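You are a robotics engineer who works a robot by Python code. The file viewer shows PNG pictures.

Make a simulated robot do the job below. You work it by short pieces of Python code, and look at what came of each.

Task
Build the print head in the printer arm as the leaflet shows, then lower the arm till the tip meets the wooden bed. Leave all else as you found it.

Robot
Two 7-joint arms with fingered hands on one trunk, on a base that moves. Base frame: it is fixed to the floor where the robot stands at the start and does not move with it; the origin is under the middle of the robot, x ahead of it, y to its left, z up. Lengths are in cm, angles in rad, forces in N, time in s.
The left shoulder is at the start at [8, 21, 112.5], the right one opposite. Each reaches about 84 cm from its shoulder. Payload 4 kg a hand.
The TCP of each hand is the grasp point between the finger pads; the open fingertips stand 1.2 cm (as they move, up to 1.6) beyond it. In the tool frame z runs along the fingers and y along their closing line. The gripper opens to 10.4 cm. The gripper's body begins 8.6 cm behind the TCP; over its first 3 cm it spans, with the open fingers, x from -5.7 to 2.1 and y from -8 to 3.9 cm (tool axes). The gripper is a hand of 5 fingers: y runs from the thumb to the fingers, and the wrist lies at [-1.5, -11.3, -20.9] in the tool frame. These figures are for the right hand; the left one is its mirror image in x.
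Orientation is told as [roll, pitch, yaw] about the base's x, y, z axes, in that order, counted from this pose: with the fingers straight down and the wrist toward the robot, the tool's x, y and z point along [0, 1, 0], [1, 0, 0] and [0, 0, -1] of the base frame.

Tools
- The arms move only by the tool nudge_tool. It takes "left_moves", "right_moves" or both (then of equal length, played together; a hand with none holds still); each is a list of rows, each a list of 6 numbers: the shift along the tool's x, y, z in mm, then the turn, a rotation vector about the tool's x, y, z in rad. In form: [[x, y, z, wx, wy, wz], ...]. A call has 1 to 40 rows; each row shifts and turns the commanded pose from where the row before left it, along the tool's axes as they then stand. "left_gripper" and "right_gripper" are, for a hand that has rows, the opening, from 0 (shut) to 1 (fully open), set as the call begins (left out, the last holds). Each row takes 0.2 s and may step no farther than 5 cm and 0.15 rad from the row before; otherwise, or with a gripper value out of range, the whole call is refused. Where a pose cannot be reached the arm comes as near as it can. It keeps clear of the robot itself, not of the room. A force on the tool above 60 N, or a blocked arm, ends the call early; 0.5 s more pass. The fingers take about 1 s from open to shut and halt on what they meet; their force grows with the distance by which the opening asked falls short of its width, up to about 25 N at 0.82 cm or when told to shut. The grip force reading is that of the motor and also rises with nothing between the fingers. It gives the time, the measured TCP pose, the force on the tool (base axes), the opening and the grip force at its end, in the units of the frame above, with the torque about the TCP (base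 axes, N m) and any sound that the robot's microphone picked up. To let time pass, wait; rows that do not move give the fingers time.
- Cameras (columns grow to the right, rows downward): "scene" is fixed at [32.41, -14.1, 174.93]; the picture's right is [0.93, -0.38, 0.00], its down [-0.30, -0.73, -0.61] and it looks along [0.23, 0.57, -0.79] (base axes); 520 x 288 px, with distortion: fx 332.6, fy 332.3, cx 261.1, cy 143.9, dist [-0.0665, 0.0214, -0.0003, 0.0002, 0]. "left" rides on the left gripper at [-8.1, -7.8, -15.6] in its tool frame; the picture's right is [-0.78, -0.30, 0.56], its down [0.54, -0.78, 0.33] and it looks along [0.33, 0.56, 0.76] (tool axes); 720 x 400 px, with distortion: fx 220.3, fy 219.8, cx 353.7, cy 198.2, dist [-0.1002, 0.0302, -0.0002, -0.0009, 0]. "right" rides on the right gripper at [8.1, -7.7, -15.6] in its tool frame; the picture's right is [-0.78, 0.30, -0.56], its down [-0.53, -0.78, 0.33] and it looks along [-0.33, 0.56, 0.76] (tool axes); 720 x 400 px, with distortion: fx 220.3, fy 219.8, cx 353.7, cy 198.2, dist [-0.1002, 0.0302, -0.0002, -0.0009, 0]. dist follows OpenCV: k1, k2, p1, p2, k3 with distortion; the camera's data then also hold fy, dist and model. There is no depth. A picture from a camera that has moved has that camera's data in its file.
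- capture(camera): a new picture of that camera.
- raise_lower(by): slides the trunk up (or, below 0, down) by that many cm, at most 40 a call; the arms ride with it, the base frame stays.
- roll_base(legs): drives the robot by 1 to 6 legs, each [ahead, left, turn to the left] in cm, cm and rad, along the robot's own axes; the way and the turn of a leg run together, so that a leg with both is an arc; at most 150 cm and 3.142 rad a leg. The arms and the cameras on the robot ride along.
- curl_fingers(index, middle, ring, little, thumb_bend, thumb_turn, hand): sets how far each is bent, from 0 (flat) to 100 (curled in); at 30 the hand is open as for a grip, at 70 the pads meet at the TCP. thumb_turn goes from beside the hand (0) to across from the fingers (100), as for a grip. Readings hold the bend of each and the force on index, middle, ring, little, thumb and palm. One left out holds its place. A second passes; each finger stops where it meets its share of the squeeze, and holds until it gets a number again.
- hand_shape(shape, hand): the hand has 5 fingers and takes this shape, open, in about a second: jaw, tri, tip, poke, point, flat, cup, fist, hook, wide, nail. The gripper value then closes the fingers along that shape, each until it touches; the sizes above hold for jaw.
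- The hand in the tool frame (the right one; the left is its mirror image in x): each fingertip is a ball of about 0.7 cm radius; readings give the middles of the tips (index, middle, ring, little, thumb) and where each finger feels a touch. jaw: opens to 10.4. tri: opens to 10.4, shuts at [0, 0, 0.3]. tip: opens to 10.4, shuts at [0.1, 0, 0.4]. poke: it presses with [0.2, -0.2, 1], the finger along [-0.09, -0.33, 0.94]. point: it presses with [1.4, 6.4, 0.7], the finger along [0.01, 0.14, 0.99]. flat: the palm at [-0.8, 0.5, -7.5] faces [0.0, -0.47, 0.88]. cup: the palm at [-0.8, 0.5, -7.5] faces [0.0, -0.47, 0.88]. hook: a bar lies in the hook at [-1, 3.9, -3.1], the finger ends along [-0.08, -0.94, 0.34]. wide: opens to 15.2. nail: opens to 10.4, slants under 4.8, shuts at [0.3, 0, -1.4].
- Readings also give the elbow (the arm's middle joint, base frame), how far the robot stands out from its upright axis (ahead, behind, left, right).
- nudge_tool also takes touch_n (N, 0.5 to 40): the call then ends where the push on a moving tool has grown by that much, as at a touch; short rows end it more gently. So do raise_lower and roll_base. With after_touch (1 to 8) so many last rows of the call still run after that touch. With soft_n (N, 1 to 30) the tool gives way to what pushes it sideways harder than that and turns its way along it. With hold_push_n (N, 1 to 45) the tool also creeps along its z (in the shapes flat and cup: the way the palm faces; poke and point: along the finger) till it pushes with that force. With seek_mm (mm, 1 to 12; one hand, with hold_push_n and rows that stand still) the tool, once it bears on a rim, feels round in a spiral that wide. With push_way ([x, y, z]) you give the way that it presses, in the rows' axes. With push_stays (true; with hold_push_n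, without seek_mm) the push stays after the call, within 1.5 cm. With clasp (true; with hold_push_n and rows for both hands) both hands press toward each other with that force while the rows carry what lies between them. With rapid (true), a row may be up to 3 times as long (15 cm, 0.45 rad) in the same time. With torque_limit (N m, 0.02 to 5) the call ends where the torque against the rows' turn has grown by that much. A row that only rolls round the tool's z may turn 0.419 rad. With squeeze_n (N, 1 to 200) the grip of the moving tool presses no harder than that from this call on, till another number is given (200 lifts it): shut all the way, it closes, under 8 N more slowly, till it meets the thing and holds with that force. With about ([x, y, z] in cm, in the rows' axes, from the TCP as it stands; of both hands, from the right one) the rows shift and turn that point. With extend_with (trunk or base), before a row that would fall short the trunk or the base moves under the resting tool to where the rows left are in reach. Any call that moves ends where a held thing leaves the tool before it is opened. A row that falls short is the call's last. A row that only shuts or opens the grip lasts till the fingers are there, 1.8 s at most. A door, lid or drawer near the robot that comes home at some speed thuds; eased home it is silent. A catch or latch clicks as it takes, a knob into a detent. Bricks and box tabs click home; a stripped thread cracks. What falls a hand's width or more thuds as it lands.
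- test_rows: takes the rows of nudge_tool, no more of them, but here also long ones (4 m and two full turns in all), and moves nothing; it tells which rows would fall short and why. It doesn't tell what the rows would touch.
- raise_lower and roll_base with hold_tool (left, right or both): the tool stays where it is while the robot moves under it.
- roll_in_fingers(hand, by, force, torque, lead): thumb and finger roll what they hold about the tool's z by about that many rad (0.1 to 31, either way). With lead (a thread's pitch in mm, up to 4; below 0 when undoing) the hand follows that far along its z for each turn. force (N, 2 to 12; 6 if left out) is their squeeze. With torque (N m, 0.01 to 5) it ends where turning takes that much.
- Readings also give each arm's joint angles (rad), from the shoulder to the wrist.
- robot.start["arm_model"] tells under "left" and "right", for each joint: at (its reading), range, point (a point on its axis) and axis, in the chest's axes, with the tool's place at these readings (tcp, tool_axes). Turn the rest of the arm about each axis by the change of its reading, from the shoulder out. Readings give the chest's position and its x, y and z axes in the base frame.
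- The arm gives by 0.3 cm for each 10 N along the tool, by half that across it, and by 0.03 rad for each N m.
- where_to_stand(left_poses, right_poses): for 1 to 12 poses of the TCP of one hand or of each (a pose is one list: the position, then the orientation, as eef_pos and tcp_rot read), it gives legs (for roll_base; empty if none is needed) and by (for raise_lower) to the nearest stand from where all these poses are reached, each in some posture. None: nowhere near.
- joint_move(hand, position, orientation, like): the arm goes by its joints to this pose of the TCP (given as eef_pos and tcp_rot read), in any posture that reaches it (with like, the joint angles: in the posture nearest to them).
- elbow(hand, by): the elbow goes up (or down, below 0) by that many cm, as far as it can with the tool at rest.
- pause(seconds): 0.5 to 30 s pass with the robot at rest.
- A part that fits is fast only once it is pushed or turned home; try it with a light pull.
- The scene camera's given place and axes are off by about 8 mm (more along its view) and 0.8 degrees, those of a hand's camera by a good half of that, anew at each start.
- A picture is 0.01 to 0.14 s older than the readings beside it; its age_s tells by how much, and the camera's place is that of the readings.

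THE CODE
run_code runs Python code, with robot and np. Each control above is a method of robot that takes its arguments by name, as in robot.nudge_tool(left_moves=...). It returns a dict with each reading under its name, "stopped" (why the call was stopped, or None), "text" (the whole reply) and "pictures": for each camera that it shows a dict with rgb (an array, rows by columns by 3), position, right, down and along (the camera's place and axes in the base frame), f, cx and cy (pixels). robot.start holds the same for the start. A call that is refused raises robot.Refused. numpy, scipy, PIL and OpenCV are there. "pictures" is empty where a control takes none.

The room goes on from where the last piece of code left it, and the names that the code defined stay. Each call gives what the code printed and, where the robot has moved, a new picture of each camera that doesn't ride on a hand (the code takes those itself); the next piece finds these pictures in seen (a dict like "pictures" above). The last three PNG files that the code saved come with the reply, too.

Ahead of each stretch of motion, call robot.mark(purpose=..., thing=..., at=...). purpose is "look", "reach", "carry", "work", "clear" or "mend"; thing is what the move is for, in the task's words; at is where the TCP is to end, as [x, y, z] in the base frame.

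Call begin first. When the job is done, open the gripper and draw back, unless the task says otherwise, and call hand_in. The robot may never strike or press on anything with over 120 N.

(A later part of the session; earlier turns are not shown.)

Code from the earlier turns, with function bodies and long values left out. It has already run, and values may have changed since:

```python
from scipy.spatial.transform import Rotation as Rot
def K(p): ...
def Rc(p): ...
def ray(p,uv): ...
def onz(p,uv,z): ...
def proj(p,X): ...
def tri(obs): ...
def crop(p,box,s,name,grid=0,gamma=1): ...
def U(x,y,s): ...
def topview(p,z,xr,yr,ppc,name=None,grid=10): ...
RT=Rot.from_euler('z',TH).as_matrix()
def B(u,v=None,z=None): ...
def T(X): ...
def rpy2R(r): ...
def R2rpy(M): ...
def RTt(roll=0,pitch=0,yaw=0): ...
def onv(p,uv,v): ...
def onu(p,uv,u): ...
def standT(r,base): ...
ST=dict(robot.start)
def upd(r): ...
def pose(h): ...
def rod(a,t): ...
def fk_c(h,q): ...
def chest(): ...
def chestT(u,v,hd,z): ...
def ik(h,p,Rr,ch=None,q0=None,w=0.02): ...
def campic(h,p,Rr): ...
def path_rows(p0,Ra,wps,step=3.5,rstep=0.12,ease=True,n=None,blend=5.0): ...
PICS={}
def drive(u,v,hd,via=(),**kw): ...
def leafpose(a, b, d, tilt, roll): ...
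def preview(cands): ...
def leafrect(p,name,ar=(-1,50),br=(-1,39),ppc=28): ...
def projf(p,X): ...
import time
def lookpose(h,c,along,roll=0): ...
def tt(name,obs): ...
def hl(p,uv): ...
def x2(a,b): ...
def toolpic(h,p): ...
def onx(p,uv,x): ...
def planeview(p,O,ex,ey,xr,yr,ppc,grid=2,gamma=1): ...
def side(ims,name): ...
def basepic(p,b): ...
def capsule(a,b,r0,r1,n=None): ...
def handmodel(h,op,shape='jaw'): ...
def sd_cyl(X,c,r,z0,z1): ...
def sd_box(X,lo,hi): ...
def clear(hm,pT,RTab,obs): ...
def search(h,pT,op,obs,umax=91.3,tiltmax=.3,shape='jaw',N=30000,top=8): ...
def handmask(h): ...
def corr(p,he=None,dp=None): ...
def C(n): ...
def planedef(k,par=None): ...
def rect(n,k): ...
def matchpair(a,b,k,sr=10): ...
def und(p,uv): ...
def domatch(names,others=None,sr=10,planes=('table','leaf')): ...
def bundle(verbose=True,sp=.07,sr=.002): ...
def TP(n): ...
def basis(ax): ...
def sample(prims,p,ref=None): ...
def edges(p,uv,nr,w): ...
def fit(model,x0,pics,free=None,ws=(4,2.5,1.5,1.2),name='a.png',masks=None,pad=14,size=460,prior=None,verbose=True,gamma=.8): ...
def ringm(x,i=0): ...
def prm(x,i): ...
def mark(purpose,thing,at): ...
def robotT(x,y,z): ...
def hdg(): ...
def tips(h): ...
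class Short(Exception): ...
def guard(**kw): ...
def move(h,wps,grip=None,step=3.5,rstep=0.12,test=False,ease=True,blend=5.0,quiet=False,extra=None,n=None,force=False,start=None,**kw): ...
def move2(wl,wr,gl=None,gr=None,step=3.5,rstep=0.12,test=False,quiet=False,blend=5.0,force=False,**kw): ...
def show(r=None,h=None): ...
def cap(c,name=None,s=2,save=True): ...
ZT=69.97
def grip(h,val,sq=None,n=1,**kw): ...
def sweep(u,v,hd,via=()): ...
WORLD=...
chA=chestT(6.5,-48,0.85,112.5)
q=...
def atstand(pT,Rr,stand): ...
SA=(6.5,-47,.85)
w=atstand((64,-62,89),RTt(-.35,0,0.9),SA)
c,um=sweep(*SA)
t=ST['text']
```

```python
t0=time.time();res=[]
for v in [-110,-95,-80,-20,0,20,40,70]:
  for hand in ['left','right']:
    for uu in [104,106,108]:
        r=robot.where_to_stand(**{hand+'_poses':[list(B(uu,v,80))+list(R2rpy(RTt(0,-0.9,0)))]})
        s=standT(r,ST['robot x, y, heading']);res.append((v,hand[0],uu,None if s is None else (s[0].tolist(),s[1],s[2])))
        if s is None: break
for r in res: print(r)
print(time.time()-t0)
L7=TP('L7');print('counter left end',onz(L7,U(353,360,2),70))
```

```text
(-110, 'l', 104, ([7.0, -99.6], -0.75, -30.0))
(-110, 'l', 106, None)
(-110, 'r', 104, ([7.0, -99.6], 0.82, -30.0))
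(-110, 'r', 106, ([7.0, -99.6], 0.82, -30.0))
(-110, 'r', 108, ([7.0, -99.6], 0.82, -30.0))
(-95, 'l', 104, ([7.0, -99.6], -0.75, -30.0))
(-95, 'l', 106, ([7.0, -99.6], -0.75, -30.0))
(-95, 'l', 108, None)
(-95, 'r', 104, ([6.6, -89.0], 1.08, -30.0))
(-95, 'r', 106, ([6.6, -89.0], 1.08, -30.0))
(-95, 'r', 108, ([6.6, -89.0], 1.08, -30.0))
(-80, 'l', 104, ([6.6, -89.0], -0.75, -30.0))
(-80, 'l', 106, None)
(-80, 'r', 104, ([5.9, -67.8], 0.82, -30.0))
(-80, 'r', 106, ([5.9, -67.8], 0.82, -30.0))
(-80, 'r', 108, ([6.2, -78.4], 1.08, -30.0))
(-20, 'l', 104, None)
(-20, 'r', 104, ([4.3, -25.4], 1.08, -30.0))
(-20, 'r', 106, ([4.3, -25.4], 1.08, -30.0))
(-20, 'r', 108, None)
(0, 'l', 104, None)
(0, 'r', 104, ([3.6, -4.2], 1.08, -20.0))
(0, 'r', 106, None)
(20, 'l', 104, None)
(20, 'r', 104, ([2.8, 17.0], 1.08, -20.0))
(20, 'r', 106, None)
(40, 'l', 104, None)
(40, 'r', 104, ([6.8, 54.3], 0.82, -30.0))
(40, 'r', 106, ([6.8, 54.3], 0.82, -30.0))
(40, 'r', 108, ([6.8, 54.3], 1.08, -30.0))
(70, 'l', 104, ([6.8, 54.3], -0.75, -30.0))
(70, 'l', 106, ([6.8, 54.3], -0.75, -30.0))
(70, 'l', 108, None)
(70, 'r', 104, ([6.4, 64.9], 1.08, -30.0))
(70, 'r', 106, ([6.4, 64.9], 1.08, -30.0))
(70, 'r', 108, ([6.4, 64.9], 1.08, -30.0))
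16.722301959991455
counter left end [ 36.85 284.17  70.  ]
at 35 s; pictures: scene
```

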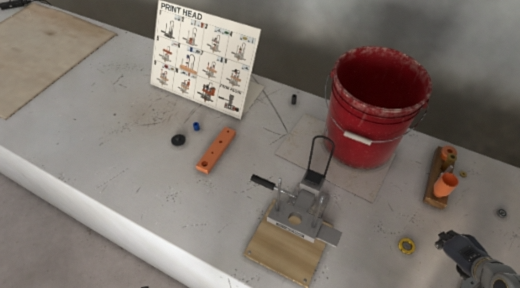

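```python
def overlay(prims,pics,name,size=520,pad=8,gamma=.8): fit(lambda x,i:prims,{},pics,free=[],name=name,size=size,pad=pad,gamma=gamma)
def boxl(c,a,lx,ly,z0,z1,p):
    """visible edges of an upright box"""
    f=np.array([np.cos(a),np.sin(a),0]);e=np.array([-f[1],f[0],0]);c=np.array([c[0],c[1],0.]);Z=np.array([0,0,1.]);cs=[c+f*lx*i+e*ly*j for i,j in[(-1,-1),(1,-1),(1,1),(-1,1)]];ns=[-e,f,e,-f];pr=[]
    for k in range(4):
        a_,b_=cs[k],cs[(k+1)%4];n=max(5,int(np.linalg.norm(b_-a_)));pr.append(('line',a_+Z*z1,b_+Z*z1,n))
        if (p-a_)@ns[k]>0: pr.append(('line',a_+Z*z0,b_+Z*z0,n))
    return pr
rp=['S1','L0','R0','R2'];rpos=[TP(n)['position'] for n in rp]
def rackm(x,i): return boxl((x['u'],x['v']),x['a'],x['lx'],x['ly'],ZT,ZT+x['h'],rpos[i])
RK=fit(rackm,dict(u=102,v=-61.2,a=0,lx=12.2,ly=2.6,h=3.5),rp,ws=(2,1.5,1.2),name='a.png',size=390,pad=6)
def partsm(x,i):
    v=x['v'];return [('circ',(x['uh'],v,x['zh']),x['rh'],'full'),('side',(x['uh'],v,77.5),(x['uh'],v,x['zh']),x['rh']),('circ',(x['us'],v,x['zs']),x['rs'],'far'),('side',(x['un'],v,74.5),(x['un'],v,79.5),x['rn']),('circ',(x['un'],v,x['zn']),x['rnh'],'far')]
PP=fit(partsm,dict(v=-61.2,uh=93.6,zh=82.5,rh=2.6,us=111,zs=77,rs=2.6,un=105.2,rn=.8,zn=81,rnh=1.4),rp,ws=(1.5,1.2),name='b.png',size=390,pad=6)
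```

```text
Traceback (most recent call last):
  File "code30", line 12, in <module>
    RK=fit(rackm,dict(u=102,v=-61.2,a=0,lx=12.2,ly=2.6,h=3.5),rp,ws=(2,1.5,1.2),name='a.png',size=390,pad=6)
  File "code19", line 50, in fit
    s=least_squares(f,[x[k] for k in free],loss='cauchy',f_scale=max(.3,w/5),diff_step=None);x.update(zip(free,map(float,s.x)));sd=np.sqrt(np.diag(np.linalg.pinv(s.jac.T@s.jac)))*.4
  File "code19", line 48, in f
    y={**x,**dict(zip(free,v))};r=[((sample(model(y,i),p)[0]-o[0])*o[1]).sum(1)*o[2] for i,(p,o) in enumerate(zip(ps,obs))]
                                     ~~~~~~~~~~~~~~~~~~~~~~~^~~~~
ValueError: operands could not be broadcast together with shapes (99,2) (87,2)
at 35 s; pictures: none, as the robot has not moved
```

```python
def boxl(c,a,lx,ly,z0,z1,p,n=(16,6)):
    f=np.array([np.cos(a),np.sin(a),0]);e=np.array([-f[1],f[0],0]);c=np.array([c[0],c[1],0.]);Z=np.array([0,0,1.]);cs=[c+f*lx*i+e*ly*j for i,j in[(-1,-1),(1,-1),(1,1),(-1,1)]];ns=[-e,f,e,-f];pr=[]
    for k in range(4):
        a_,b_=cs[k],cs[(k+1)%4];pr.append(('line',a_+Z*z1,b_+Z*z1,n[k%2]))
        pr.append(('line',a_+Z*z0,b_+Z*z0,n[k%2]) if (p-a_)@ns[k]>0 else pr[-1])
    return pr
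RK=fit(rackm,dict(u=102,v=-61.2,a=0,lx=12.2,ly=2.6,h=3.5),rp,ws=(2,1.5,1.2),name='a.png',size=390,pad=6)
def partsm(x,i):
    v=x['v'];return [('circ',(x['uh'],v,x['zh']),x['rh'],'full'),('side',(x['uh'],v,77.5),(x['uh'],v,x['zh']),x['rh']),('circ',(x['us'],v,x['zs']),x['rs'],'far'),('side',(x['un'],v,74.5),(x['un'],v,79.5),x['rn']),('circ',(x['un'],v,x['zn']),x['rnh'],'far')]
PP=fit(partsm,dict(v=-61.2,uh=93.6,zh=82.5,rh=2.6,us=111,zs=77,rs=2.6,un=105.2,rn=.8,zn=81,rnh=1.4),rp,ws=(1.5,1.2),name='b.png',size=390,pad=6)
```

```text
u 102.28±0.06, v -61.24±0.02, a 0.002±0.003, lx 12.45±0.06, ly 3.54±0.02, h 3.20±0.03 | med 0.23 px
v -61.20±0.04, uh 93.04±0.05, zh 82.51±0.04, rh 2.77±0.02, us 110.71±0.10, zs 76.73±0.05, rs 2.62±0.06, un 104.63±0.06, rn 0.92±0.03, zn 80.83±0.05, rnh 1.53±0.07 | med 0.22 px
at 35 s; pictures: a.png, b.png
```

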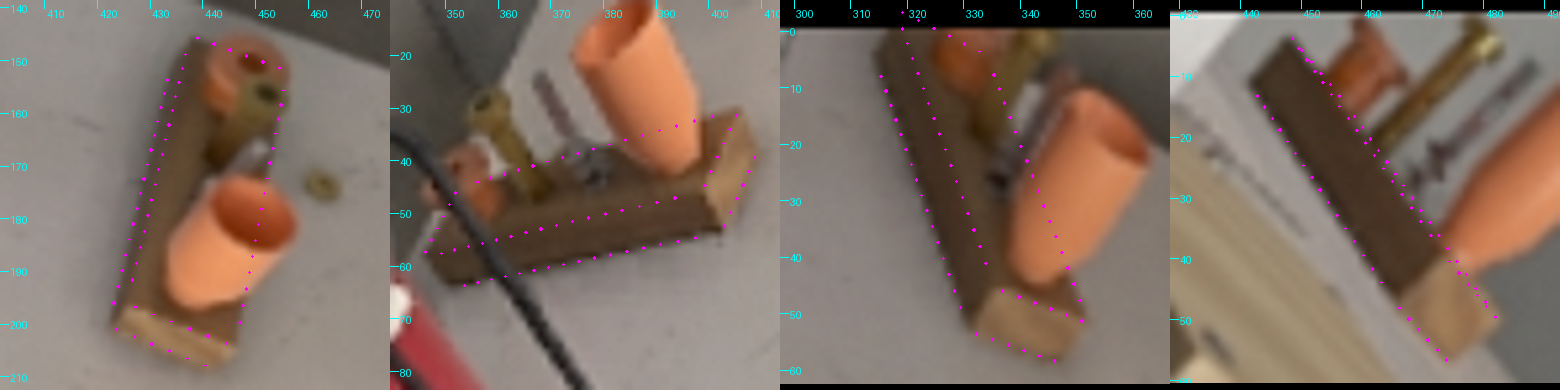

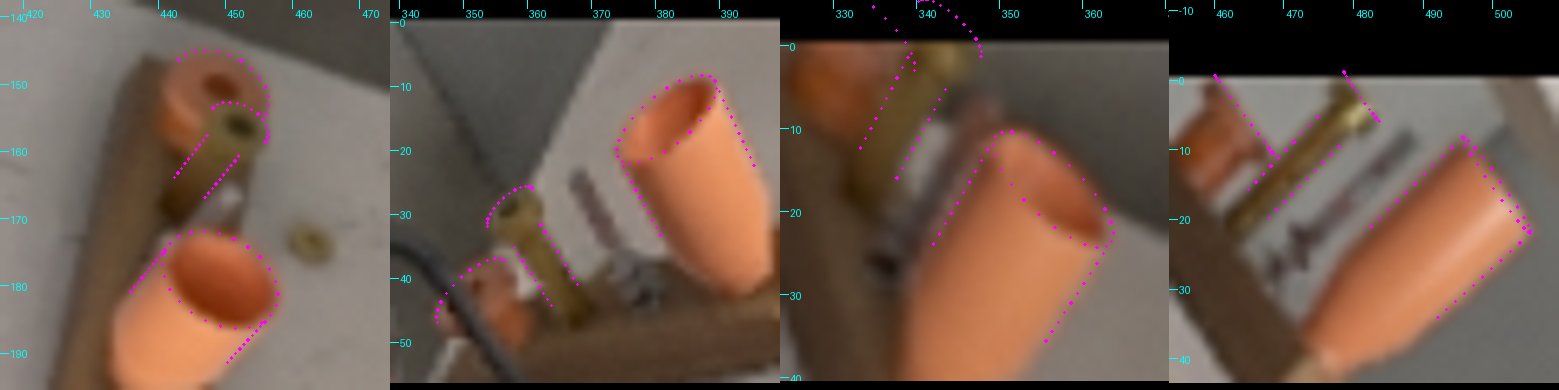

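```python
def handmodel(h,op,shape=None):
    shape=shape or ST[h+'_shape']
    ty=op/2+.7;f=lambda a,b,c:np.interp(op,[1,5.1,10.4],[a,b,c]);out=[]
    xs=[.87,-.87,-2.8,-4.3] if shape=='tri' else [.6,-1.1,-2.8,-4.3] if shape=='jaw' else [.2,-1.1,-2.8,-4.3]
    for k,(x,dz) in enumerate(zip(xs,[0,0,-.35,-1.5])):
        g=f;mx=[.8,-1.0,-2.8,-4.5][k];mcp=(mx,3.0-.3*k*(k>1),-7.3+dz*.5)
        if shape=='tri' and k>1 or shape in('tip','nail') and k>0:
            tx=[0,-1.1,-2.5,-3.7][k];pip=(mx,2.2+dz*.3,-2.6+dz*.7);dip=(tx,-.3,-3.6+dz*.6);tip=(tx,-.7,-5.6+dz*.3);tag=0
        else:
            pip=((x+mx)/2,g(4.4,5.7,6.0),g(-2.3,-2.8,-3.1)+dz);dip=(x,g(2.9,4.9,6.6),g(-.1,-.3,-.9)+dz);tip=(x,ty,.4+dz);tag=1
        for s in capsule(mcp,pip,1.2,1.0)+capsule(pip,dip,.95,.85): out.append(np.r_[s,0])
        for s in capsule(dip,tip,.8,.7): out.append(np.r_[s,tag])
    ip=(0,f(-2.2,-4.3,-5.6),f(-1.7,-1.7,-1.8));m=(-.2,f(-2.9,-3.8,-4.0),-5.5)
    for s in capsule((-.6,-2.6,-8.5),m,2.0,1.7)+capsule(m,ip,1.2,.95): out.append(np.r_[s,0])
    for s in capsule(ip,(0,-ty-.05,.3),.85,.7): out.append(np.r_[s,1])
    for x in [.4,-1,-2.5,-4.0]:
        for s in capsule((x*.6-.6,-5,-13),(x,2.2,-8),2.2,1.7,7): out.append(np.r_[s,0])
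    for s in capsule((-1.5,-6.3,-14.3),(-1.5,-11.3,-20.9),3.6,4.8,5): out.append(np.r_[s,0])
    for s in capsule((8.6,-8.3,-16.5),(2,-9,-17.5),2.2,1.2,4): out.append(np.r_[s,0])
    out=np.array(out)
    if h=='left': out[:,0]*=-1
    return out
def rackobs(du=0,dv=0):
    v=-61.24+dv
    return {'rack':('b',(89.85+du,v-3.5,70),(114.75+du,v+3.5,73.2)),'slv':('c',(110.7+du,v),2.6,70,76.75),'noz':('c',(104.6+du,v),1.5,70,80.8),'aug':('c',(99.3+du,v),.6,70,81.8),'hop':('c',(93+du,v),2.8,76,82.5),'hop2':('c',(93+du,v),2.0,73,76),'table':WORLD['table']}
def chk(h,pT,rp,op,obs,shape=None,skip=()):
    c=clear(handmodel(h,op,shape),np.array(pT,float),rpy2R(rp) if len(np.shape(rp))==1 else RT.T@rp,{k:v for k,v in obs.items() if k not in skip});return {k:round(v,1) for k,v in c.items() if v<3}
def wrist(h,pT,rp): return np.array(pT)+rpy2R(rp)@[-1.5 if h=='right' else 1.5,-11.3,-20.9]
def shoulder(h,stand=None):
    if stand is None: b=ST['robot x, y, heading'];stand=(*T([b[0],b[1],0])[:2],hdg())
    return np.array(stand[:2])+Rot.from_euler('z',stand[2]).apply([8,21 if h=='left' else -21,0])[:2]
for ro in [-.7,-.8,-.9]:
    print(ro,chk('right',(90.7,-61.24,71.6),(ro,0,1.57),8.6,rackobs(),'tri'),chk('right',(90.7,-61.24,71.6),(ro,0,1.57),6.9,rackobs(),'tri',['rack']),wrist('right',(90.7,-61.24,71.6),(ro,0,1.57)))
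for du in [-15,-19]:
  for rp in [(-.12,0,.4),(-.12,0,.6),(-.12,0,.8),(-.12,0,1.0),(-.12,0,-.7),(-.12,0,-1.0)]:
    pT=(110.7+du,-61.24,76.7);w=wrist('right',pT,rp);print(du,rp,chk('right',pT,rp,6.6,rackobs(du),'tri',['slv']),w,np.linalg.norm(w[:2]-shoulder('right')).round(1),np.linalg.norm(w[:2]-shoulder('right',(7,-50,1.05))).round(1))
for ro in [0,-.08,-.12,-.18]:
    print(ro,chk('right',(56.9,-21.3,85.3),(ro,0,0),6.2,WORLD,'tri'))
```

```text
-0.7 {'rack': 0.6, 'hop': -1.8, 'hop2': -0.3, 'table': 0.1} {'hop': -1.8, 'hop2': -0.3, 'table': 0.1} [ 78.37 -72.53  88.55]
-0.8 {'rack': 0.7, 'hop': -1.3, 'hop2': 0.1, 'table': 0.0} {'hop': -1.3, 'hop2': 0.1, 'table': 0.0} [ 76.74 -72.53  87.24]
-0.9 {'rack': 0.8, 'hop': -0.9, 'hop2': 0.5, 'table': -0.0} {'hop': -0.9, 'hop2': 0.5, 'table': -0.0} [ 75.25 -72.53  85.77]
-15 (-0.12, 0, 0.4) {'rack': 2.3, 'noz': -0.1} [ 84.9  -64.71  97.63] 59.8 56.8
-15 (-0.12, 0, 0.6) {'rack': 2.3, 'noz': 0.5} [ 85.8  -66.78  97.63] 61.0 58.1
-15 (-0.12, 0, 0.8) {'rack': 2.3, 'noz': 1.1} [ 87.1  -68.64  97.63] 62.7 59.8
-15 (-0.12, 0, 1.0) {'rack': 2.3, 'noz': 1.8} [ 88.74 -70.2   97.63] 64.6 61.8
-15 (-0.12, 0, -0.7) {'rack': 2.3, 'noz': 1.6} [ 87.71 -53.19  97.63] 61.8 58.5
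-15 (-0.12, 0, -1.0) {'rack': 2.3, 'noz': 1.4} [ 90.45 -51.18  97.63] 64.6 61.3
-19 (-0.12, 0, 0.4) {'rack': 2.3, 'noz': -0.1} [ 80.9  -64.71  97.63] 55.8 52.9
-19 (-0.12, 0, 0.6) {'rack': 2.3, 'noz': 0.5} [ 81.8  -66.78  97.63] 57.1 54.3
-19 (-0.12, 0, 0.8) {'rack': 2.3, 'noz': 1.1} [ 83.1  -68.64  97.63] 58.8 56.0
-19 (-0.12, 0, 1.0) {'rack': 2.3, 'noz': 1.8} [ 84.74 -70.2   97.63] 60.7 58.0
-19 (-0.12, 0, -0.7) {'rack': 2.3, 'noz': 1.6} [ 83.71 -53.19  97.63] 57.8 54.5
-19 (-0.12, 0, -1.0) {'rack': 2.3, 'noz': 1.4} [ 86.45 -51.18  97.63] 60.6 57.3
0 {'rodR': -0.1, 'arm': 0.4, 'beam': -0.8, 'lever': 2.0}
-0.08 {'rodL': 2.6, 'rodR': 0.7, 'arm': 0.3, 'beam': -0.9, 'lever': 1.9}
-0.12 {'rodL': 2.2, 'rodR': 1.0, 'arm': 0.3, 'beam': -0.9, 'lever': 1.9}
-0.18 {'rodL': 1.7, 'rodR': 1.3, 'arm': 0.2, 'beam': -0.9, 'lever': 1.9}
at 35 s; pictures: none, as the robot has not moved
```

```python
print(chk('right',(91,-61.24,72),(-.8,0,1.57),8.7,rackobs(),'jaw'),chk('right',(91,-61.24,72),(-.8,0,1.57),6.4,rackobs(),'jaw',['rack']))
SA=(6.9,-58,1.05)
c,um=sweep(*SA);assert c>4
mark("reach","rack with the sleeve",(66,-61,89))
r=drive(*SA);print(r['text'][-150:])
cap('right','R5')
```

```text
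{'rack': 0.6, 'hop': 0.9, 'hop2': 2.3, 'table': 0.6} {'hop': 0.4, 'hop2': 1.2, 'table': 0.6}
base u range 5.1..6.9 {}
left [  7.67 -12.72  90.05] rpy [0.09, -0.029, 0.902] F [-0.  -0.8 -1.3] open 4.32 ff [6.8, 5.5, 0.1, 0.1, 11.8, 0.1] q [0.42, 0.34, -0.32, 2.31, 0.19, -1.95, -0.12] elb [ -7. -33.  83.]
right [ 66.61 -61.56  88.92] rpy [-0.347, 0.001, 1.106] F [-0.4 -0.6  0.4] open 6.96 ff [0.1, 0.1, 0.1, 0.1, 0.0, 0.0] q [-0.89, -0.9, 1.9, 2.03, 1.11, -1.38, -0.65] elb [ 36. -84.  93.]
 t 36.5 base [  6.66 -58.57] 1.049 chest z 112.48
   left_touch : [[-0.8, 2.16, 0.45], [0.83, 2.31, 0.37], None, None, [-0.05, -2.89, 0.24]]
 27.0, 30.0, 57.3]
chest position: [43.63, -39.83, 112.48]
chest axes: [[-0.1876, 0.9822, -0.0006], [-0.9822, -0.1876, 0.0015], [0.0013, 0.0008, 1.0]]
at 36 s; pictures: scene, R5.png
```

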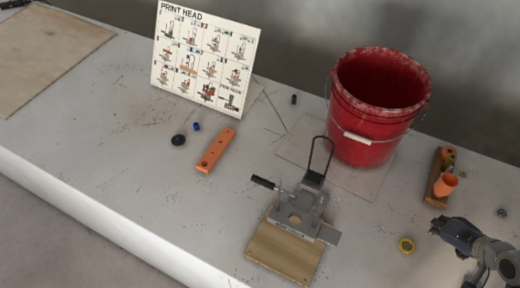

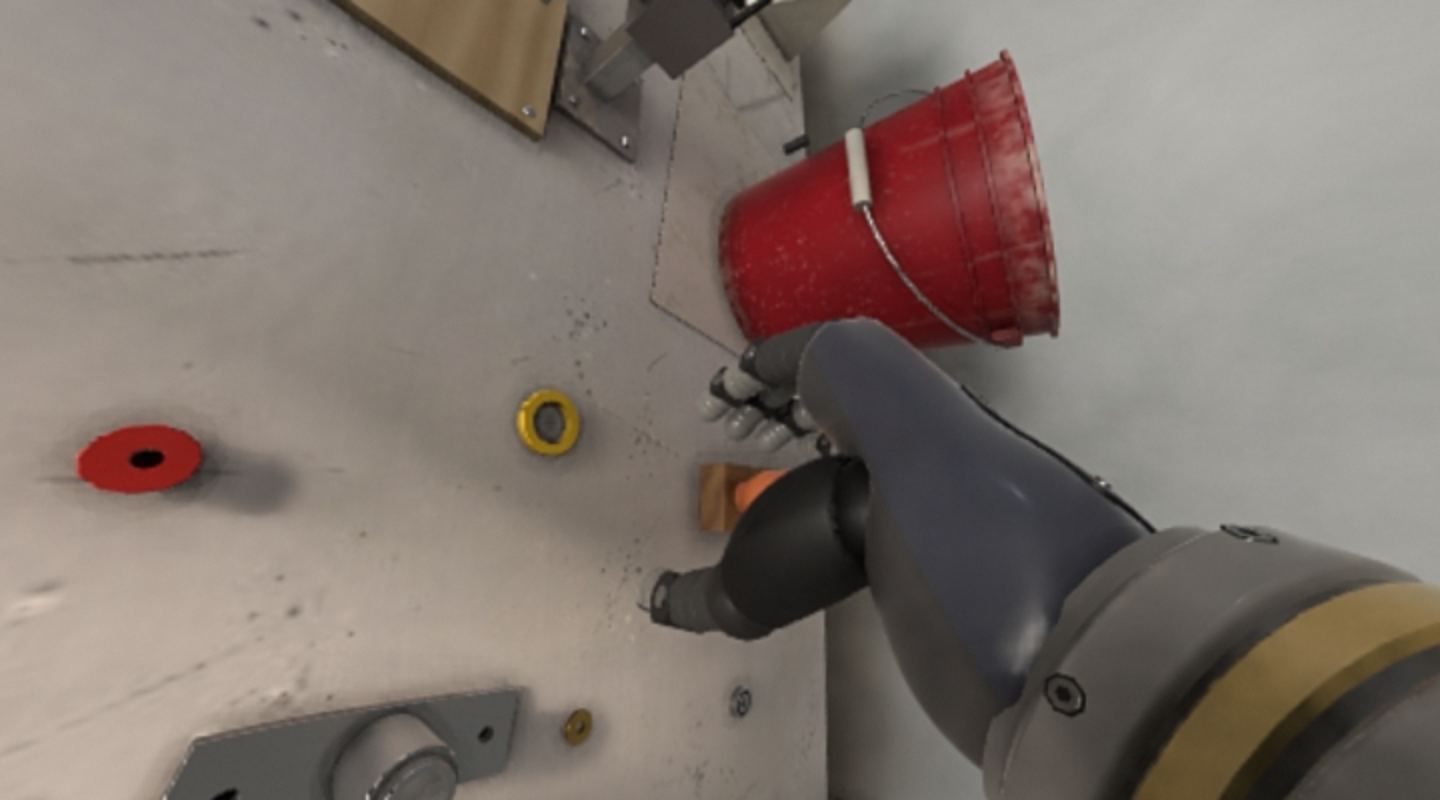

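```python
Rp=RTt(-.8,0,1.57)
mark("reach","rack with the sleeve",(91,-61.24,72))
move2([((36,0,85),RTt(.09,-.02,.2))],[((79,-61.24,80),RTt(-.7,0,1.45)),((86,-61.24,74),Rp)],gr=0.84)
cap('right','R6');cap('left','L8')
domatch(['R5','R6','L8']);bundle()
```

```text
left [36.11 -0.05 84.97] rpy [0.089, -0.022, 0.202] F [-0.2 -0.1  0.6] open 4.31 ff [6.4, 6.0, 0.1, 0.0, 12.0, 0.0] q [0.02, 0.95, -0.39, 1.03, 0.59, -1.3, -0.53] elb [  3. -20.  93.]
right [ 85.91 -61.08  74.22] rpy [-0.805, -0.001, 1.571] F [-0.4 -0.2  0.1] open 9.0 ff [0.1, 0.0, 0.0, 0.0, 0.0, 0.1] q [-1.28, -0.81, 1.93, 1.08, 1.56, -0.77, -2.08] elb [ 42. -79.  92.]
 t 39.2 base [  6.65 -58.58] 1.049 chest z 112.44
   left_touch : [[-0.78, 2.23, 0.41], [0.81, 2.25, 0.36], None, None, [0.03, -2.79, 0.27]]
left t [0.14 0.23 0.37] +- [0.05 0.05 0.07] r(mrad) [2.97 2.23 4.84] +- [0.96 0.96 0.94]
right t [ 0.39 -0.24  0.77] +- [0.09 0.07 0.08] r(mrad) [ 1.8  -3.03  0.81] +- [1.57 1.82 1.4 ]
scene t [-0.09 -0.07  0.34] +- [0.19 0.22 0.11] r(mrad) [-9.27  0.11 -1.33] +- [1.79 1.45 0.79]
table z 69.95 +- 0.07 leaf [ 1.18  0.   -0.  ] rms 0.23 n 3318 pose noise [0.03 0.06 0.04] [0.92 0.6  0.96]
at 39 s; pictures: scene, R6.png, L8.png
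```

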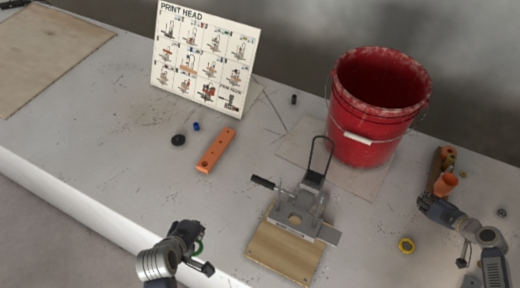

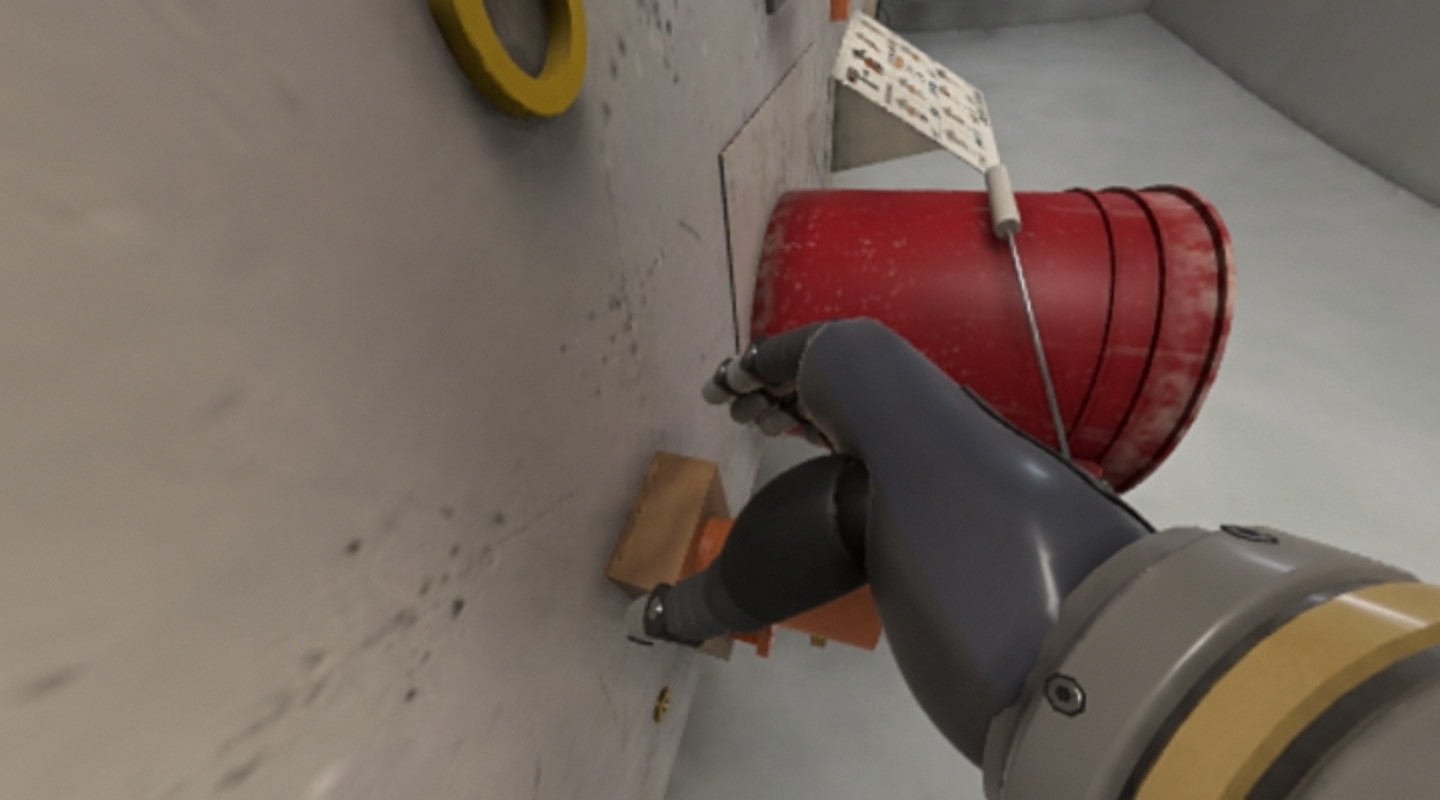

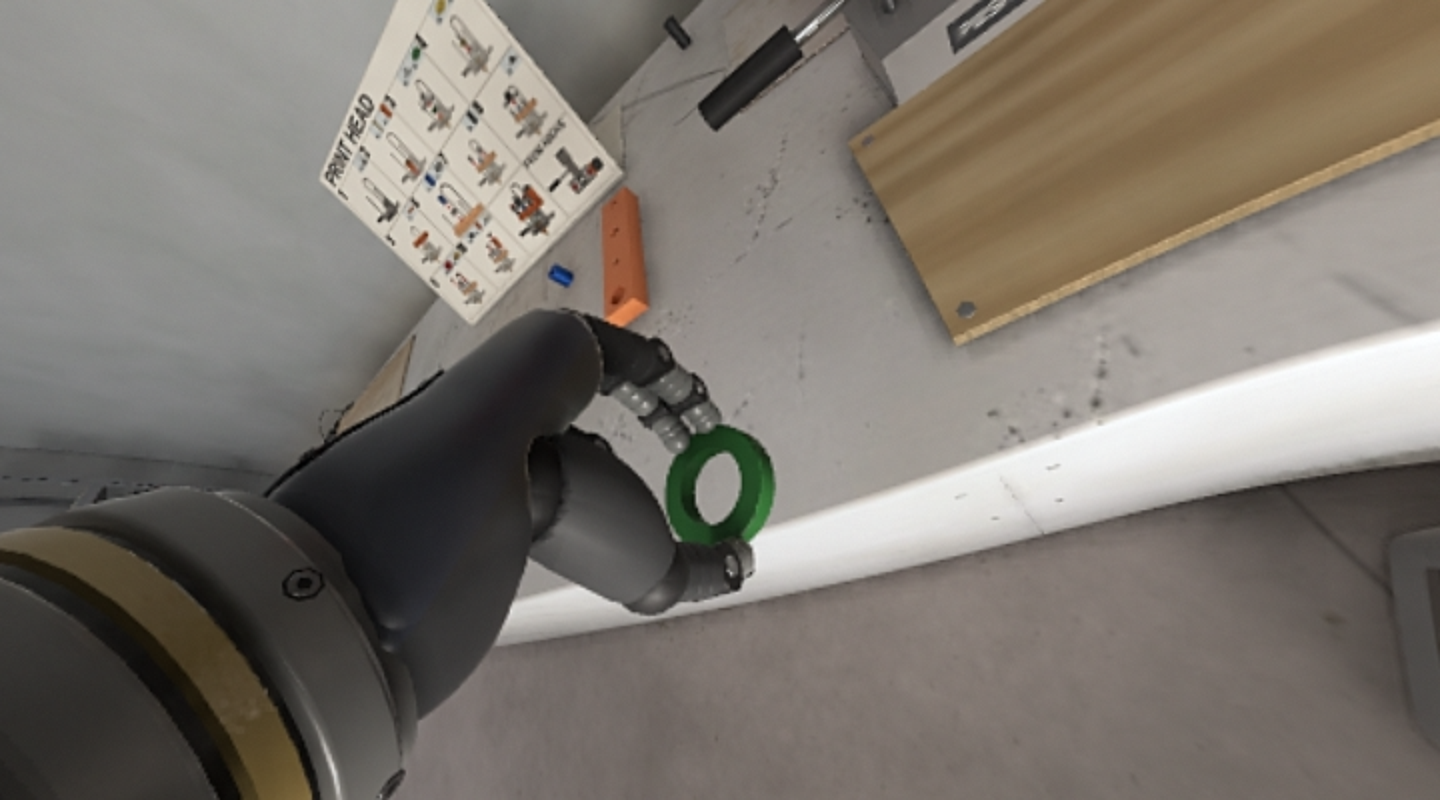

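```python
R6=TP('R6');print([onz(R6,U(*q,2),ZT) for q in[(657,452),(609,577)]],onz(R6,U(717,461,2),ZT+3.2))
mark("reach","rack with the sleeve",(91,-61.24,72))
move('right',[((91,-61.24,72),Rp)],step=1.5,touch_n=6)
grip('right',0.6,sq=12)
cap('right','R7',save=False)
mark("work","rack with the sleeve",(76.5,-61.24,72))
p0=T(pose('right')[0])
r=move('right',[(p0+[-2,0,0],Rp)],step=0.5,ease=False,touch_n=9)
cap('scene','S2',save=False);side([crop(PICS['S1'],(400,130,490,230),5,'/tmp/x.jpg',grid=10),crop(PICS['S2'],(400,130,490,230),5,'/tmp/x.jpg',grid=10)],'a.png')
```

```text
[array([ 89.77, -57.69,  69.97]), array([ 90.28, -64.57,  69.97])] [ 90.54 -57.1   73.17]
right [ 90.94 -61.31  71.97] rpy [-0.799, -0.002, 1.57] F [-0.5  0.7  0.1] open 9.0 ff [0.0, 0.0, 0.0, 0.1, 0.1, 0.0] q [-1.52, -0.9, 2.07, 0.71, 1.74, -0.77, -2.31] elb [ 48. -76.  93.]
 t 42.0 base [  6.65 -58.58] 1.049 chest z 112.44
   left_touch : [[-0.8, 2.38, 0.32], [0.77, 2.3, 0.33], None, None, [0.01, -2.91, 0.31]]
right [ 90.98 -61.3   71.95] rpy [-0.799, -0.001, 1.572] F [2.  2.2 0.6] open 6.63 ff [6.1, 4.3, 1.4, 0.1, 9.7, 0.0] q [-1.52, -0.9, 2.07, 0.71, 1.74, -0.78, -2.31] elb [ 47. -76.  93.]
 t 43.7 base [  6.65 -58.58] 1.049 chest z 112.35
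   left_mean force : [-0.1, -0.03, -0.19]
   left_touch : [[-0.75, 2.28, 0.39], [0.76, 2.34, 0.35], None, None, [-0.01, -2.94, 0.23]]
   right_mean force : [-0.29, 1.32, 0.07]
   right_touch : [[0.53, 3.52, 0.37], [-1.1, 3.56, 0.41], [-2.51, 3.6, 0.25], None, [0.04, -3.49, 0.36]]
   tips [[0.57, 4.03, 0.39], [-1.13, 4.11, 0.36], [-2.76, 4.08, -0.02], [-4.17, 3.62, -1.2], [-0.01, -3.97, 0.31]]
right [ 89.09 -61.53  71.89] rpy [-0.8, 0.001, 1.572] F [ 4.6  0.6 -0.3] open 6.6 ff [5.7, 3.9, 1.2, 0.0, 10.5, 0.0] q [-1.43, -0.86, 2.02, 0.84, 1.68, -0.76, -2.24] elb [ 45. -77.  92.]
 t 44.9 base [  6.66 -58.59] 1.049 chest z 112.35
   left_touch : [[-0.8, 2.34, 0.39], [0.88, 2.34, 0.43], None, None, [-0.03, -2.89, 0.23]]
   right_touch : [[0.56, 3.53, 0.44], [-1.16, 3.43, 0.42], [-2.54, 3.45, 0.32], None, [0.08, -3.51, 0.28]]
at 45 s; pictures: scene, a.png
```

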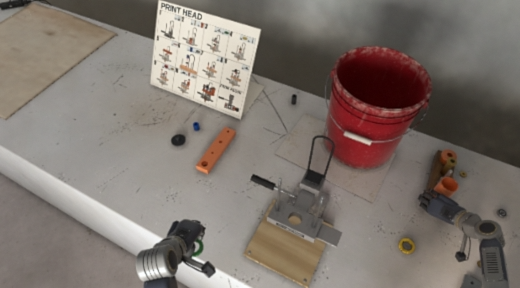

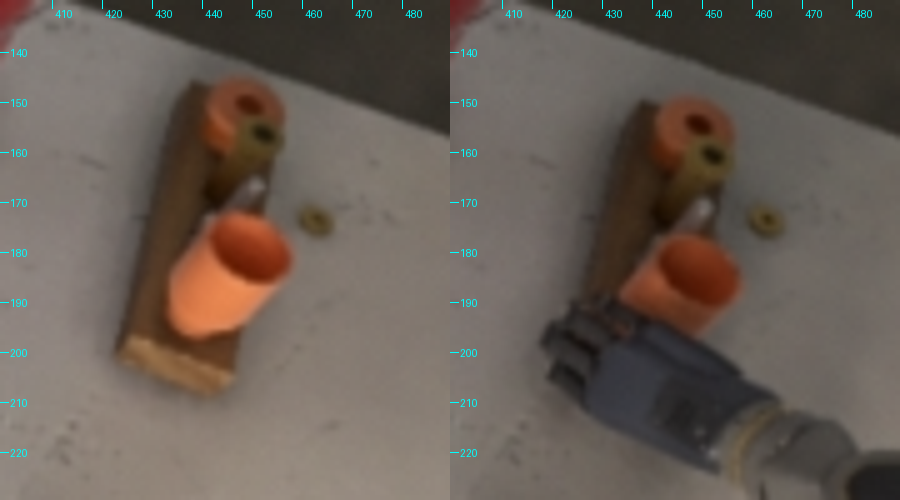

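```python
YEL=fit(ringm,dict(u=70.6,v=-56.2,h=.8,r=2.5,ri=1.5),['R4','R5','S1','R0'],name='a.png',ws=(3,2,1.5,1.2),size=380)
p0=T(pose('right')[0])
move('right',[((76.4,-61.35,71.98),Rp)],step=1.5)
mark("clear","rack with the sleeve",(72,-61.3,78))
grip('right',0.85)
cap('scene','S3',save=False);crop(PICS['S3'],(390,150,490,260),6,'b.png',grid=10)
```

```text
u 70.62±0.03, v -56.26±0.01, h 0.75±0.05, r 2.44±0.02, ri 1.67±0.01 | med 0.17 px
right [ 76.22 -61.22  72.19] rpy [-0.799, 0.001, 1.568] F [ 2.  -0.5 -4.4] open 6.62 ff [5.4, 3.6, 1.3, 0.0, 10.2, 0.1] q [-0.86, -0.58, 1.72, 1.44, 1.33, -0.84, -2.02] elb [ 32. -78.  87.]
 t 47.4 base [  6.65 -58.58] 1.049 chest z 112.35
   left_touch : [[-0.84, 2.25, 0.48], [0.79, 2.28, 0.43], None, None, [0.0, -2.93, 0.32]]
   right_touch : [[0.61, 3.44, 0.37], [-1.12, 3.42, 0.37], [-2.4, 3.44, 0.3], None, [0.08, -3.52, 0.28]]
right [ 76.2  -61.26  72.24] rpy [-0.799, 0.001, 1.568] F [-0.2  0.2 -0.4] open 9.01 ff [0.0, 0.0, 0.1, 0.0, 0.0, 0.0] q [-0.86, -0.58, 1.72, 1.44, 1.33, -0.84, -2.02] elb [ 32. -78.  87.]
 t 48.6 base [  6.65 -58.58] 1.049 chest z 112.36
   left_mean force : [0.01, -0.04, -0.21]
   left_touch : [[-0.76, 2.31, 0.41], [0.79, 2.22, 0.43], None, None, [0.04, -2.86, 0.29]]
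   right_mean force : [0.29, 0.13, -1.53]
   tips [[0.64, 5.11, 0.35], [-1.09, 5.06, 0.38], [-2.8, 5.11, 0.15], [-4.28, 5.24, -1.66], [0.02, -5.18, 0.26]]
at 49 s; pictures: scene, a.png, b.png
```

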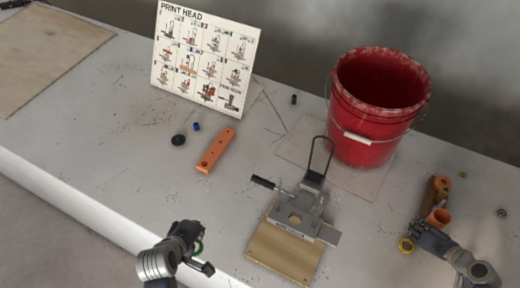

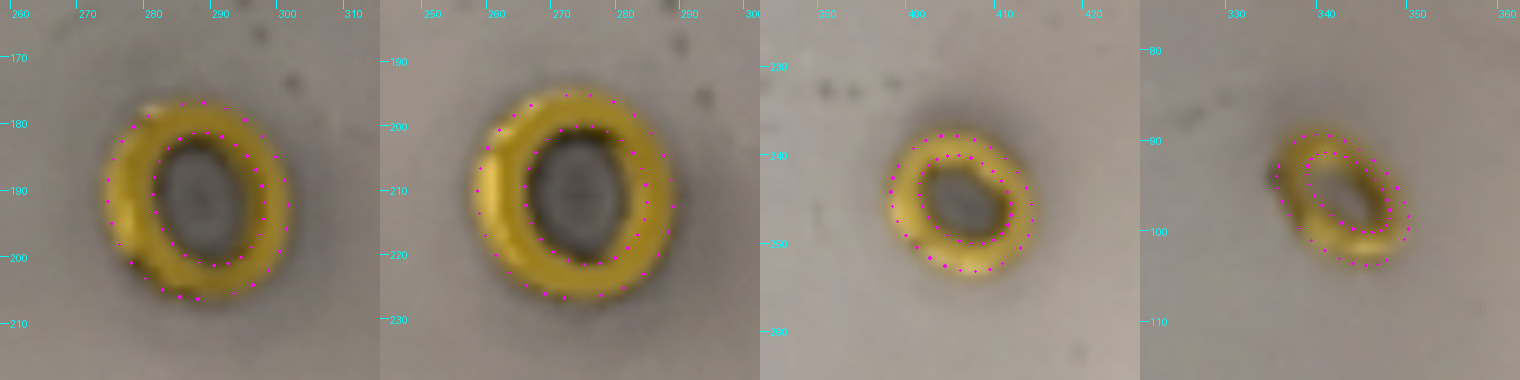

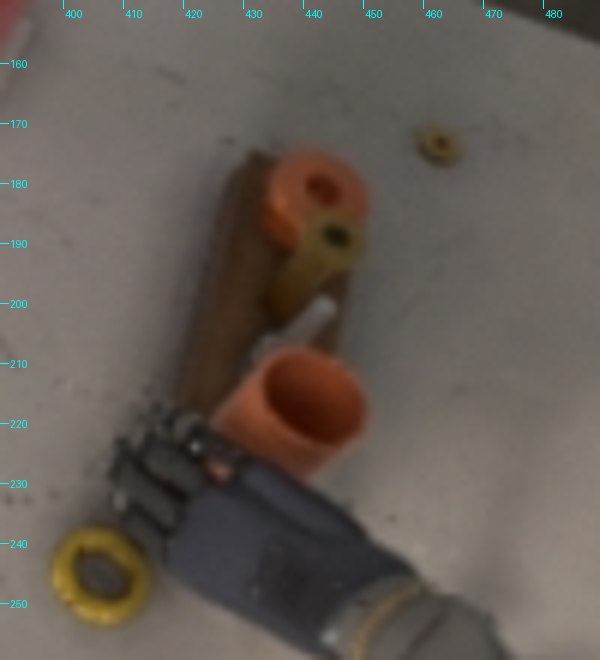

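```python
WORLD.update({k:v for k,v in rackobs(-14.75).items() if k!='table'})
WORLD.update(yel=('c',(70.6,-56.26),2.45,70,70.8),barrel=('c',(62,-76.3),2.1,70,76))
def pathclear(h,wps,op=None,shape=None,skip=(),held=None):
    _,ps=path_rows(*pose(h),[(B(w[0]),w[1]) for w in wps],1.0,.04,False,blend=5/3.5*3.5);hm=handmodel(h,ST[h+'_opening'] if op is None else op,shape);best={}
    if held is not None: hm=np.r_[hm,held]
    for i,(p,Rr) in enumerate(ps):
        for k,v in clear(hm,T(p),RT.T@Rr,{k:v for k,v in WORLD.items() if k not in skip}).items():
            if v<best.get(k,(2.5,))[0]: best[k]=(round(v,1),round((i+1)/len(ps),2))
    print('clearance (cm, at share of path):',best);return min([v[0] for v in best.values()]+[2.5])
Rs=RTt(-.14,0,.7)
w=[((72,-61.3,75),Rp),((72,-61.5,83),RTt(-.65,0,1.4)),((80,-61.5,89),RTt(-.35,0,1.0)),((93,-61.3,87),Rs)]
assert pathclear('right',w)>0.2
mark("reach","orange sleeve",(96,-61.2,76.7))
move('right',w)
upd(robot.hand_shape(shape='tri',hand='right'))
cap('right','R8');cap('scene','S4',save=False)
```

```text
clearance (cm, at share of path): {'table': (1.4, 0.03), 'rack': (1.0, 0.03), 'hop': (1.7, 0.03), 'yel': (1.6, 0.05)}
Traceback (most recent call last):
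  File "code37", line 15, in <module>
    move('right',w)
    ~~~~^^^^^^^^^^^
  File "code22", line 10, in move
    if not force: guard(**{h+'_moves':rows})
                  ~~~~~^^^^^^^^^^^^^^^^^^^^^
  File "code22", line 5, in guard
    if 'fall short' in t: raise Short(t[:700])
                          ^^^^^^^^^^^^^^^^^^^^
Short: right hand would fall short: row 14 (row 14: joint 2, 3 at its end (1 is at the shoulder); short by 0.4 cm and 0.017 rad; another posture of the arm reaches the last pose; with extend_with the robot looks for a place from which the rows are in reach)
right fingertips at the last pose, as now bent (base frame): [[110.7, 19.4, 86.3], [112.4, 19.1, 86.6], [114.0, 18.9, 87.1], [115.3, 18.8, 89.0], [109.6, 9.1, 86.5]]
at 49 s; pictures: scene
```

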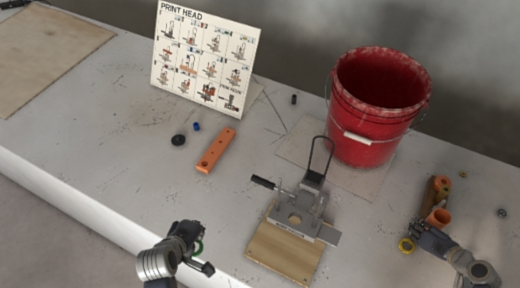

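```python
def jsim(h,qa,qb,skip=(),ch=None,verbose=True):
    c,Cm=ch or chest();hm=handmodel(h,ST[h+'_opening']);best={};tr=[]
    for t in np.linspace(0,1,41):
        p,Rr,ps=fk_c(h,np.array(qa)*(1-t)+np.array(qb)*t);p=T(Cm@p+c);el=T(Cm@ps[3]+c);wr=T(Cm@ps[5]+c);M=RT.T@Cm@Rr
        arm=np.array(capsule(el,wr,6,4.5,8));arm[:,:3]=(arm[:,:3]-p)@M
        for k,v in clear(np.r_[hm[:,:4],arm],p,M,{k:v for k,v in WORLD.items() if k not in skip}).items(): best[k]=min(best.get(k,99),round(v,1))
        tr.append(np.r_[p,el])
    if verbose: print(np.array(tr)[::5].round(0))
    print({k:v for k,v in best.items() if v<8});return min(best.values())
qa,e,_,_=ik('right',B(70,-61.5,87),RTt(-.6,0,1.35));print(qa,e)
for q0 in [[1.2,1.1,-.8,.6,1,-1.3,-1],[1.0,1.2,0,.6,0,-1.3,-.5],[1.4,1.2,-1.2,.6,1.4,-1.3,-1]]:
    qb,e,el,wr=ik('right',B(92,-61.3,88),Rs,q0=q0);print(qb,e,el);jsim('right',qa,qb)
```

```text
[-0.85 -0.75  1.87  1.97  1.07 -1.24 -1.13] 4.772309816790402e-05
[ 1.4   1.18 -0.68  0.82  0.89 -1.22 -0.61] 2.1359016760808324e-05 [ 54.35 -72.81  99.44]
[[ 70. -62.  87.  34. -82.  90.]
 [ 63. -59.  74.  28. -77.  86.]
 [ 58. -51.  68.  25. -70.  84.]
 [ 58. -40.  68.  27. -63.  82.]
 [ 62. -32.  73.  32. -58.  83.]
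 [ 69. -29.  78.  39. -56.  85.]
 [ 78. -32.  83.  47. -59.  88.]
 [ 86. -43.  86.  52. -65.  93.]
 [ 92. -61.  88.  54. -73.  99.]]
{'table': -4.9, 'arm': 4.8, 'tab': 3.0, 'beam': 1.8, 'block': -0.6, 'cable': 2.6, 'lever': 6.3, 'bed': -1.0, 'bucket': 7.2, 'rack': 6.3, 'noz': 5.5, 'aug': 4.9, 'hop': 3.7, 'hop2': 6.9, 'yel': 2.0}
[ 1.1   1.1   0.12  0.82  0.28 -1.38 -0.86] 1.7507494938617638e-05 [ 55.14 -63.3   96.94]
[[ 70. -62.  87.  34. -82.  90.]
 [ 65. -63.  75.  29. -77.  86.]
 [ 61. -59.  67.  26. -71.  84.]
 [ 60. -51.  63.  27. -64.  82.]
 [ 63. -44.  64.  30. -58.  83.]
 [ 69. -40.  68.  37. -54.  84.]
 [ 78. -41.  74.  44. -54.  87.]
 [ 86. -48.  81.  50. -57.  91.]
 [ 92. -61.  88.  55. -63.  97.]]
{'table': -8.1, 'bed': 5.1, 'rack': 4.5, 'noz': 3.8, 'aug': 2.7, 'hop': 2.4, 'hop2': 4.8, 'yel': -0.7, 'barrel': 5.7}
[ 1.51  1.32 -1.11  0.82  1.25 -1.07 -0.52] 3.1049916057419814e-05 [ 54.24 -76.75 103.8 ]
[[ 70. -62.  87.  34. -82.  90.]
 [ 62. -57.  74.  28. -77.  86.]
 [ 57. -45.  70.  25. -69.  83.]
 [ 57. -33.  73.  28. -62.  82.]
 [ 61. -25.  80.  34. -57.  83.]
 [ 68. -23.  86.  42. -57.  86.]
 [ 76. -27.  89.  49. -60.  90.]
 [ 85. -39.  88.  54. -68.  96.]
 [ 92. -61.  88.  54. -77. 104.]]
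{'table': -2.9, 'rodL': 7.4, 'rodR': 3.7, 'arm': -0.2, 'tab': -1.6, 'beam': -2.6, 'block': -4.2, 'cable': -4.3, 'lever': 0.3, 'bed': 0.1, 'bucket': 5.5, 'rack': 7.7, 'noz': 5.9, 'aug': 5.4, 'hop': 4.5, 'yel': 4.3}
at 49 s; pictures: none, as the robot has not moved
```

```python
w=[((72,-61.3,75),Rp),((70,-63,84),RTt(-.7,0,1.45)),((69,-70,96),RTt(-.55,-.1,1.1))]
assert pathclear('right',w)>0.2
move('right',w)
qb,e,el,wr=ik('right',B(89,-66,94),Rs,q0=[1.4,1.2,-.7,.9,.9,-1.2,-.6]);print(qb,e,el)
try:
    r=upd(robot.joint_move(hand='right',position=list(map(float,B(89,-66,94))),orientation=list(map(float,R2rpy(Rs))),like=list(map(float,qb))));show(r,'right')
except robot.Refused as ex: print('refused',ex)
cap('right','R8')
```

```text
clearance (cm, at share of path): {'table': (1.4, 0.03), 'rack': (1.0, 0.03), 'hop': (1.7, 0.03), 'yel': (1.6, 0.07)}
right [ 69.11 -69.88  95.87] rpy [-0.552, -0.1, 1.098] F [0.1 0.  0.3] open 9.01 ff [0.0, 0.1, 0.0, 0.0, 0.1, 0.0] q [-0.74, -0.97, 2.09, 1.98, 1.3, -1.33, -0.92] elb [ 33. -86.  95.]
 t 51.1 base [  6.65 -58.58] 1.049 chest z 112.32
   left_touch : [[-0.84, 2.34, 0.48], [0.79, 2.18, 0.43], None, None, [-0.04, -2.91, 0.3]]
[ 1.54  1.23 -0.67  0.98  0.95 -1.4  -0.6 ] 4.7060404092853085e-06 [ 53.19 -76.46 100.79]
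refused it found no way there; nothing moved
at 51 s; pictures: scene, R8.png
```

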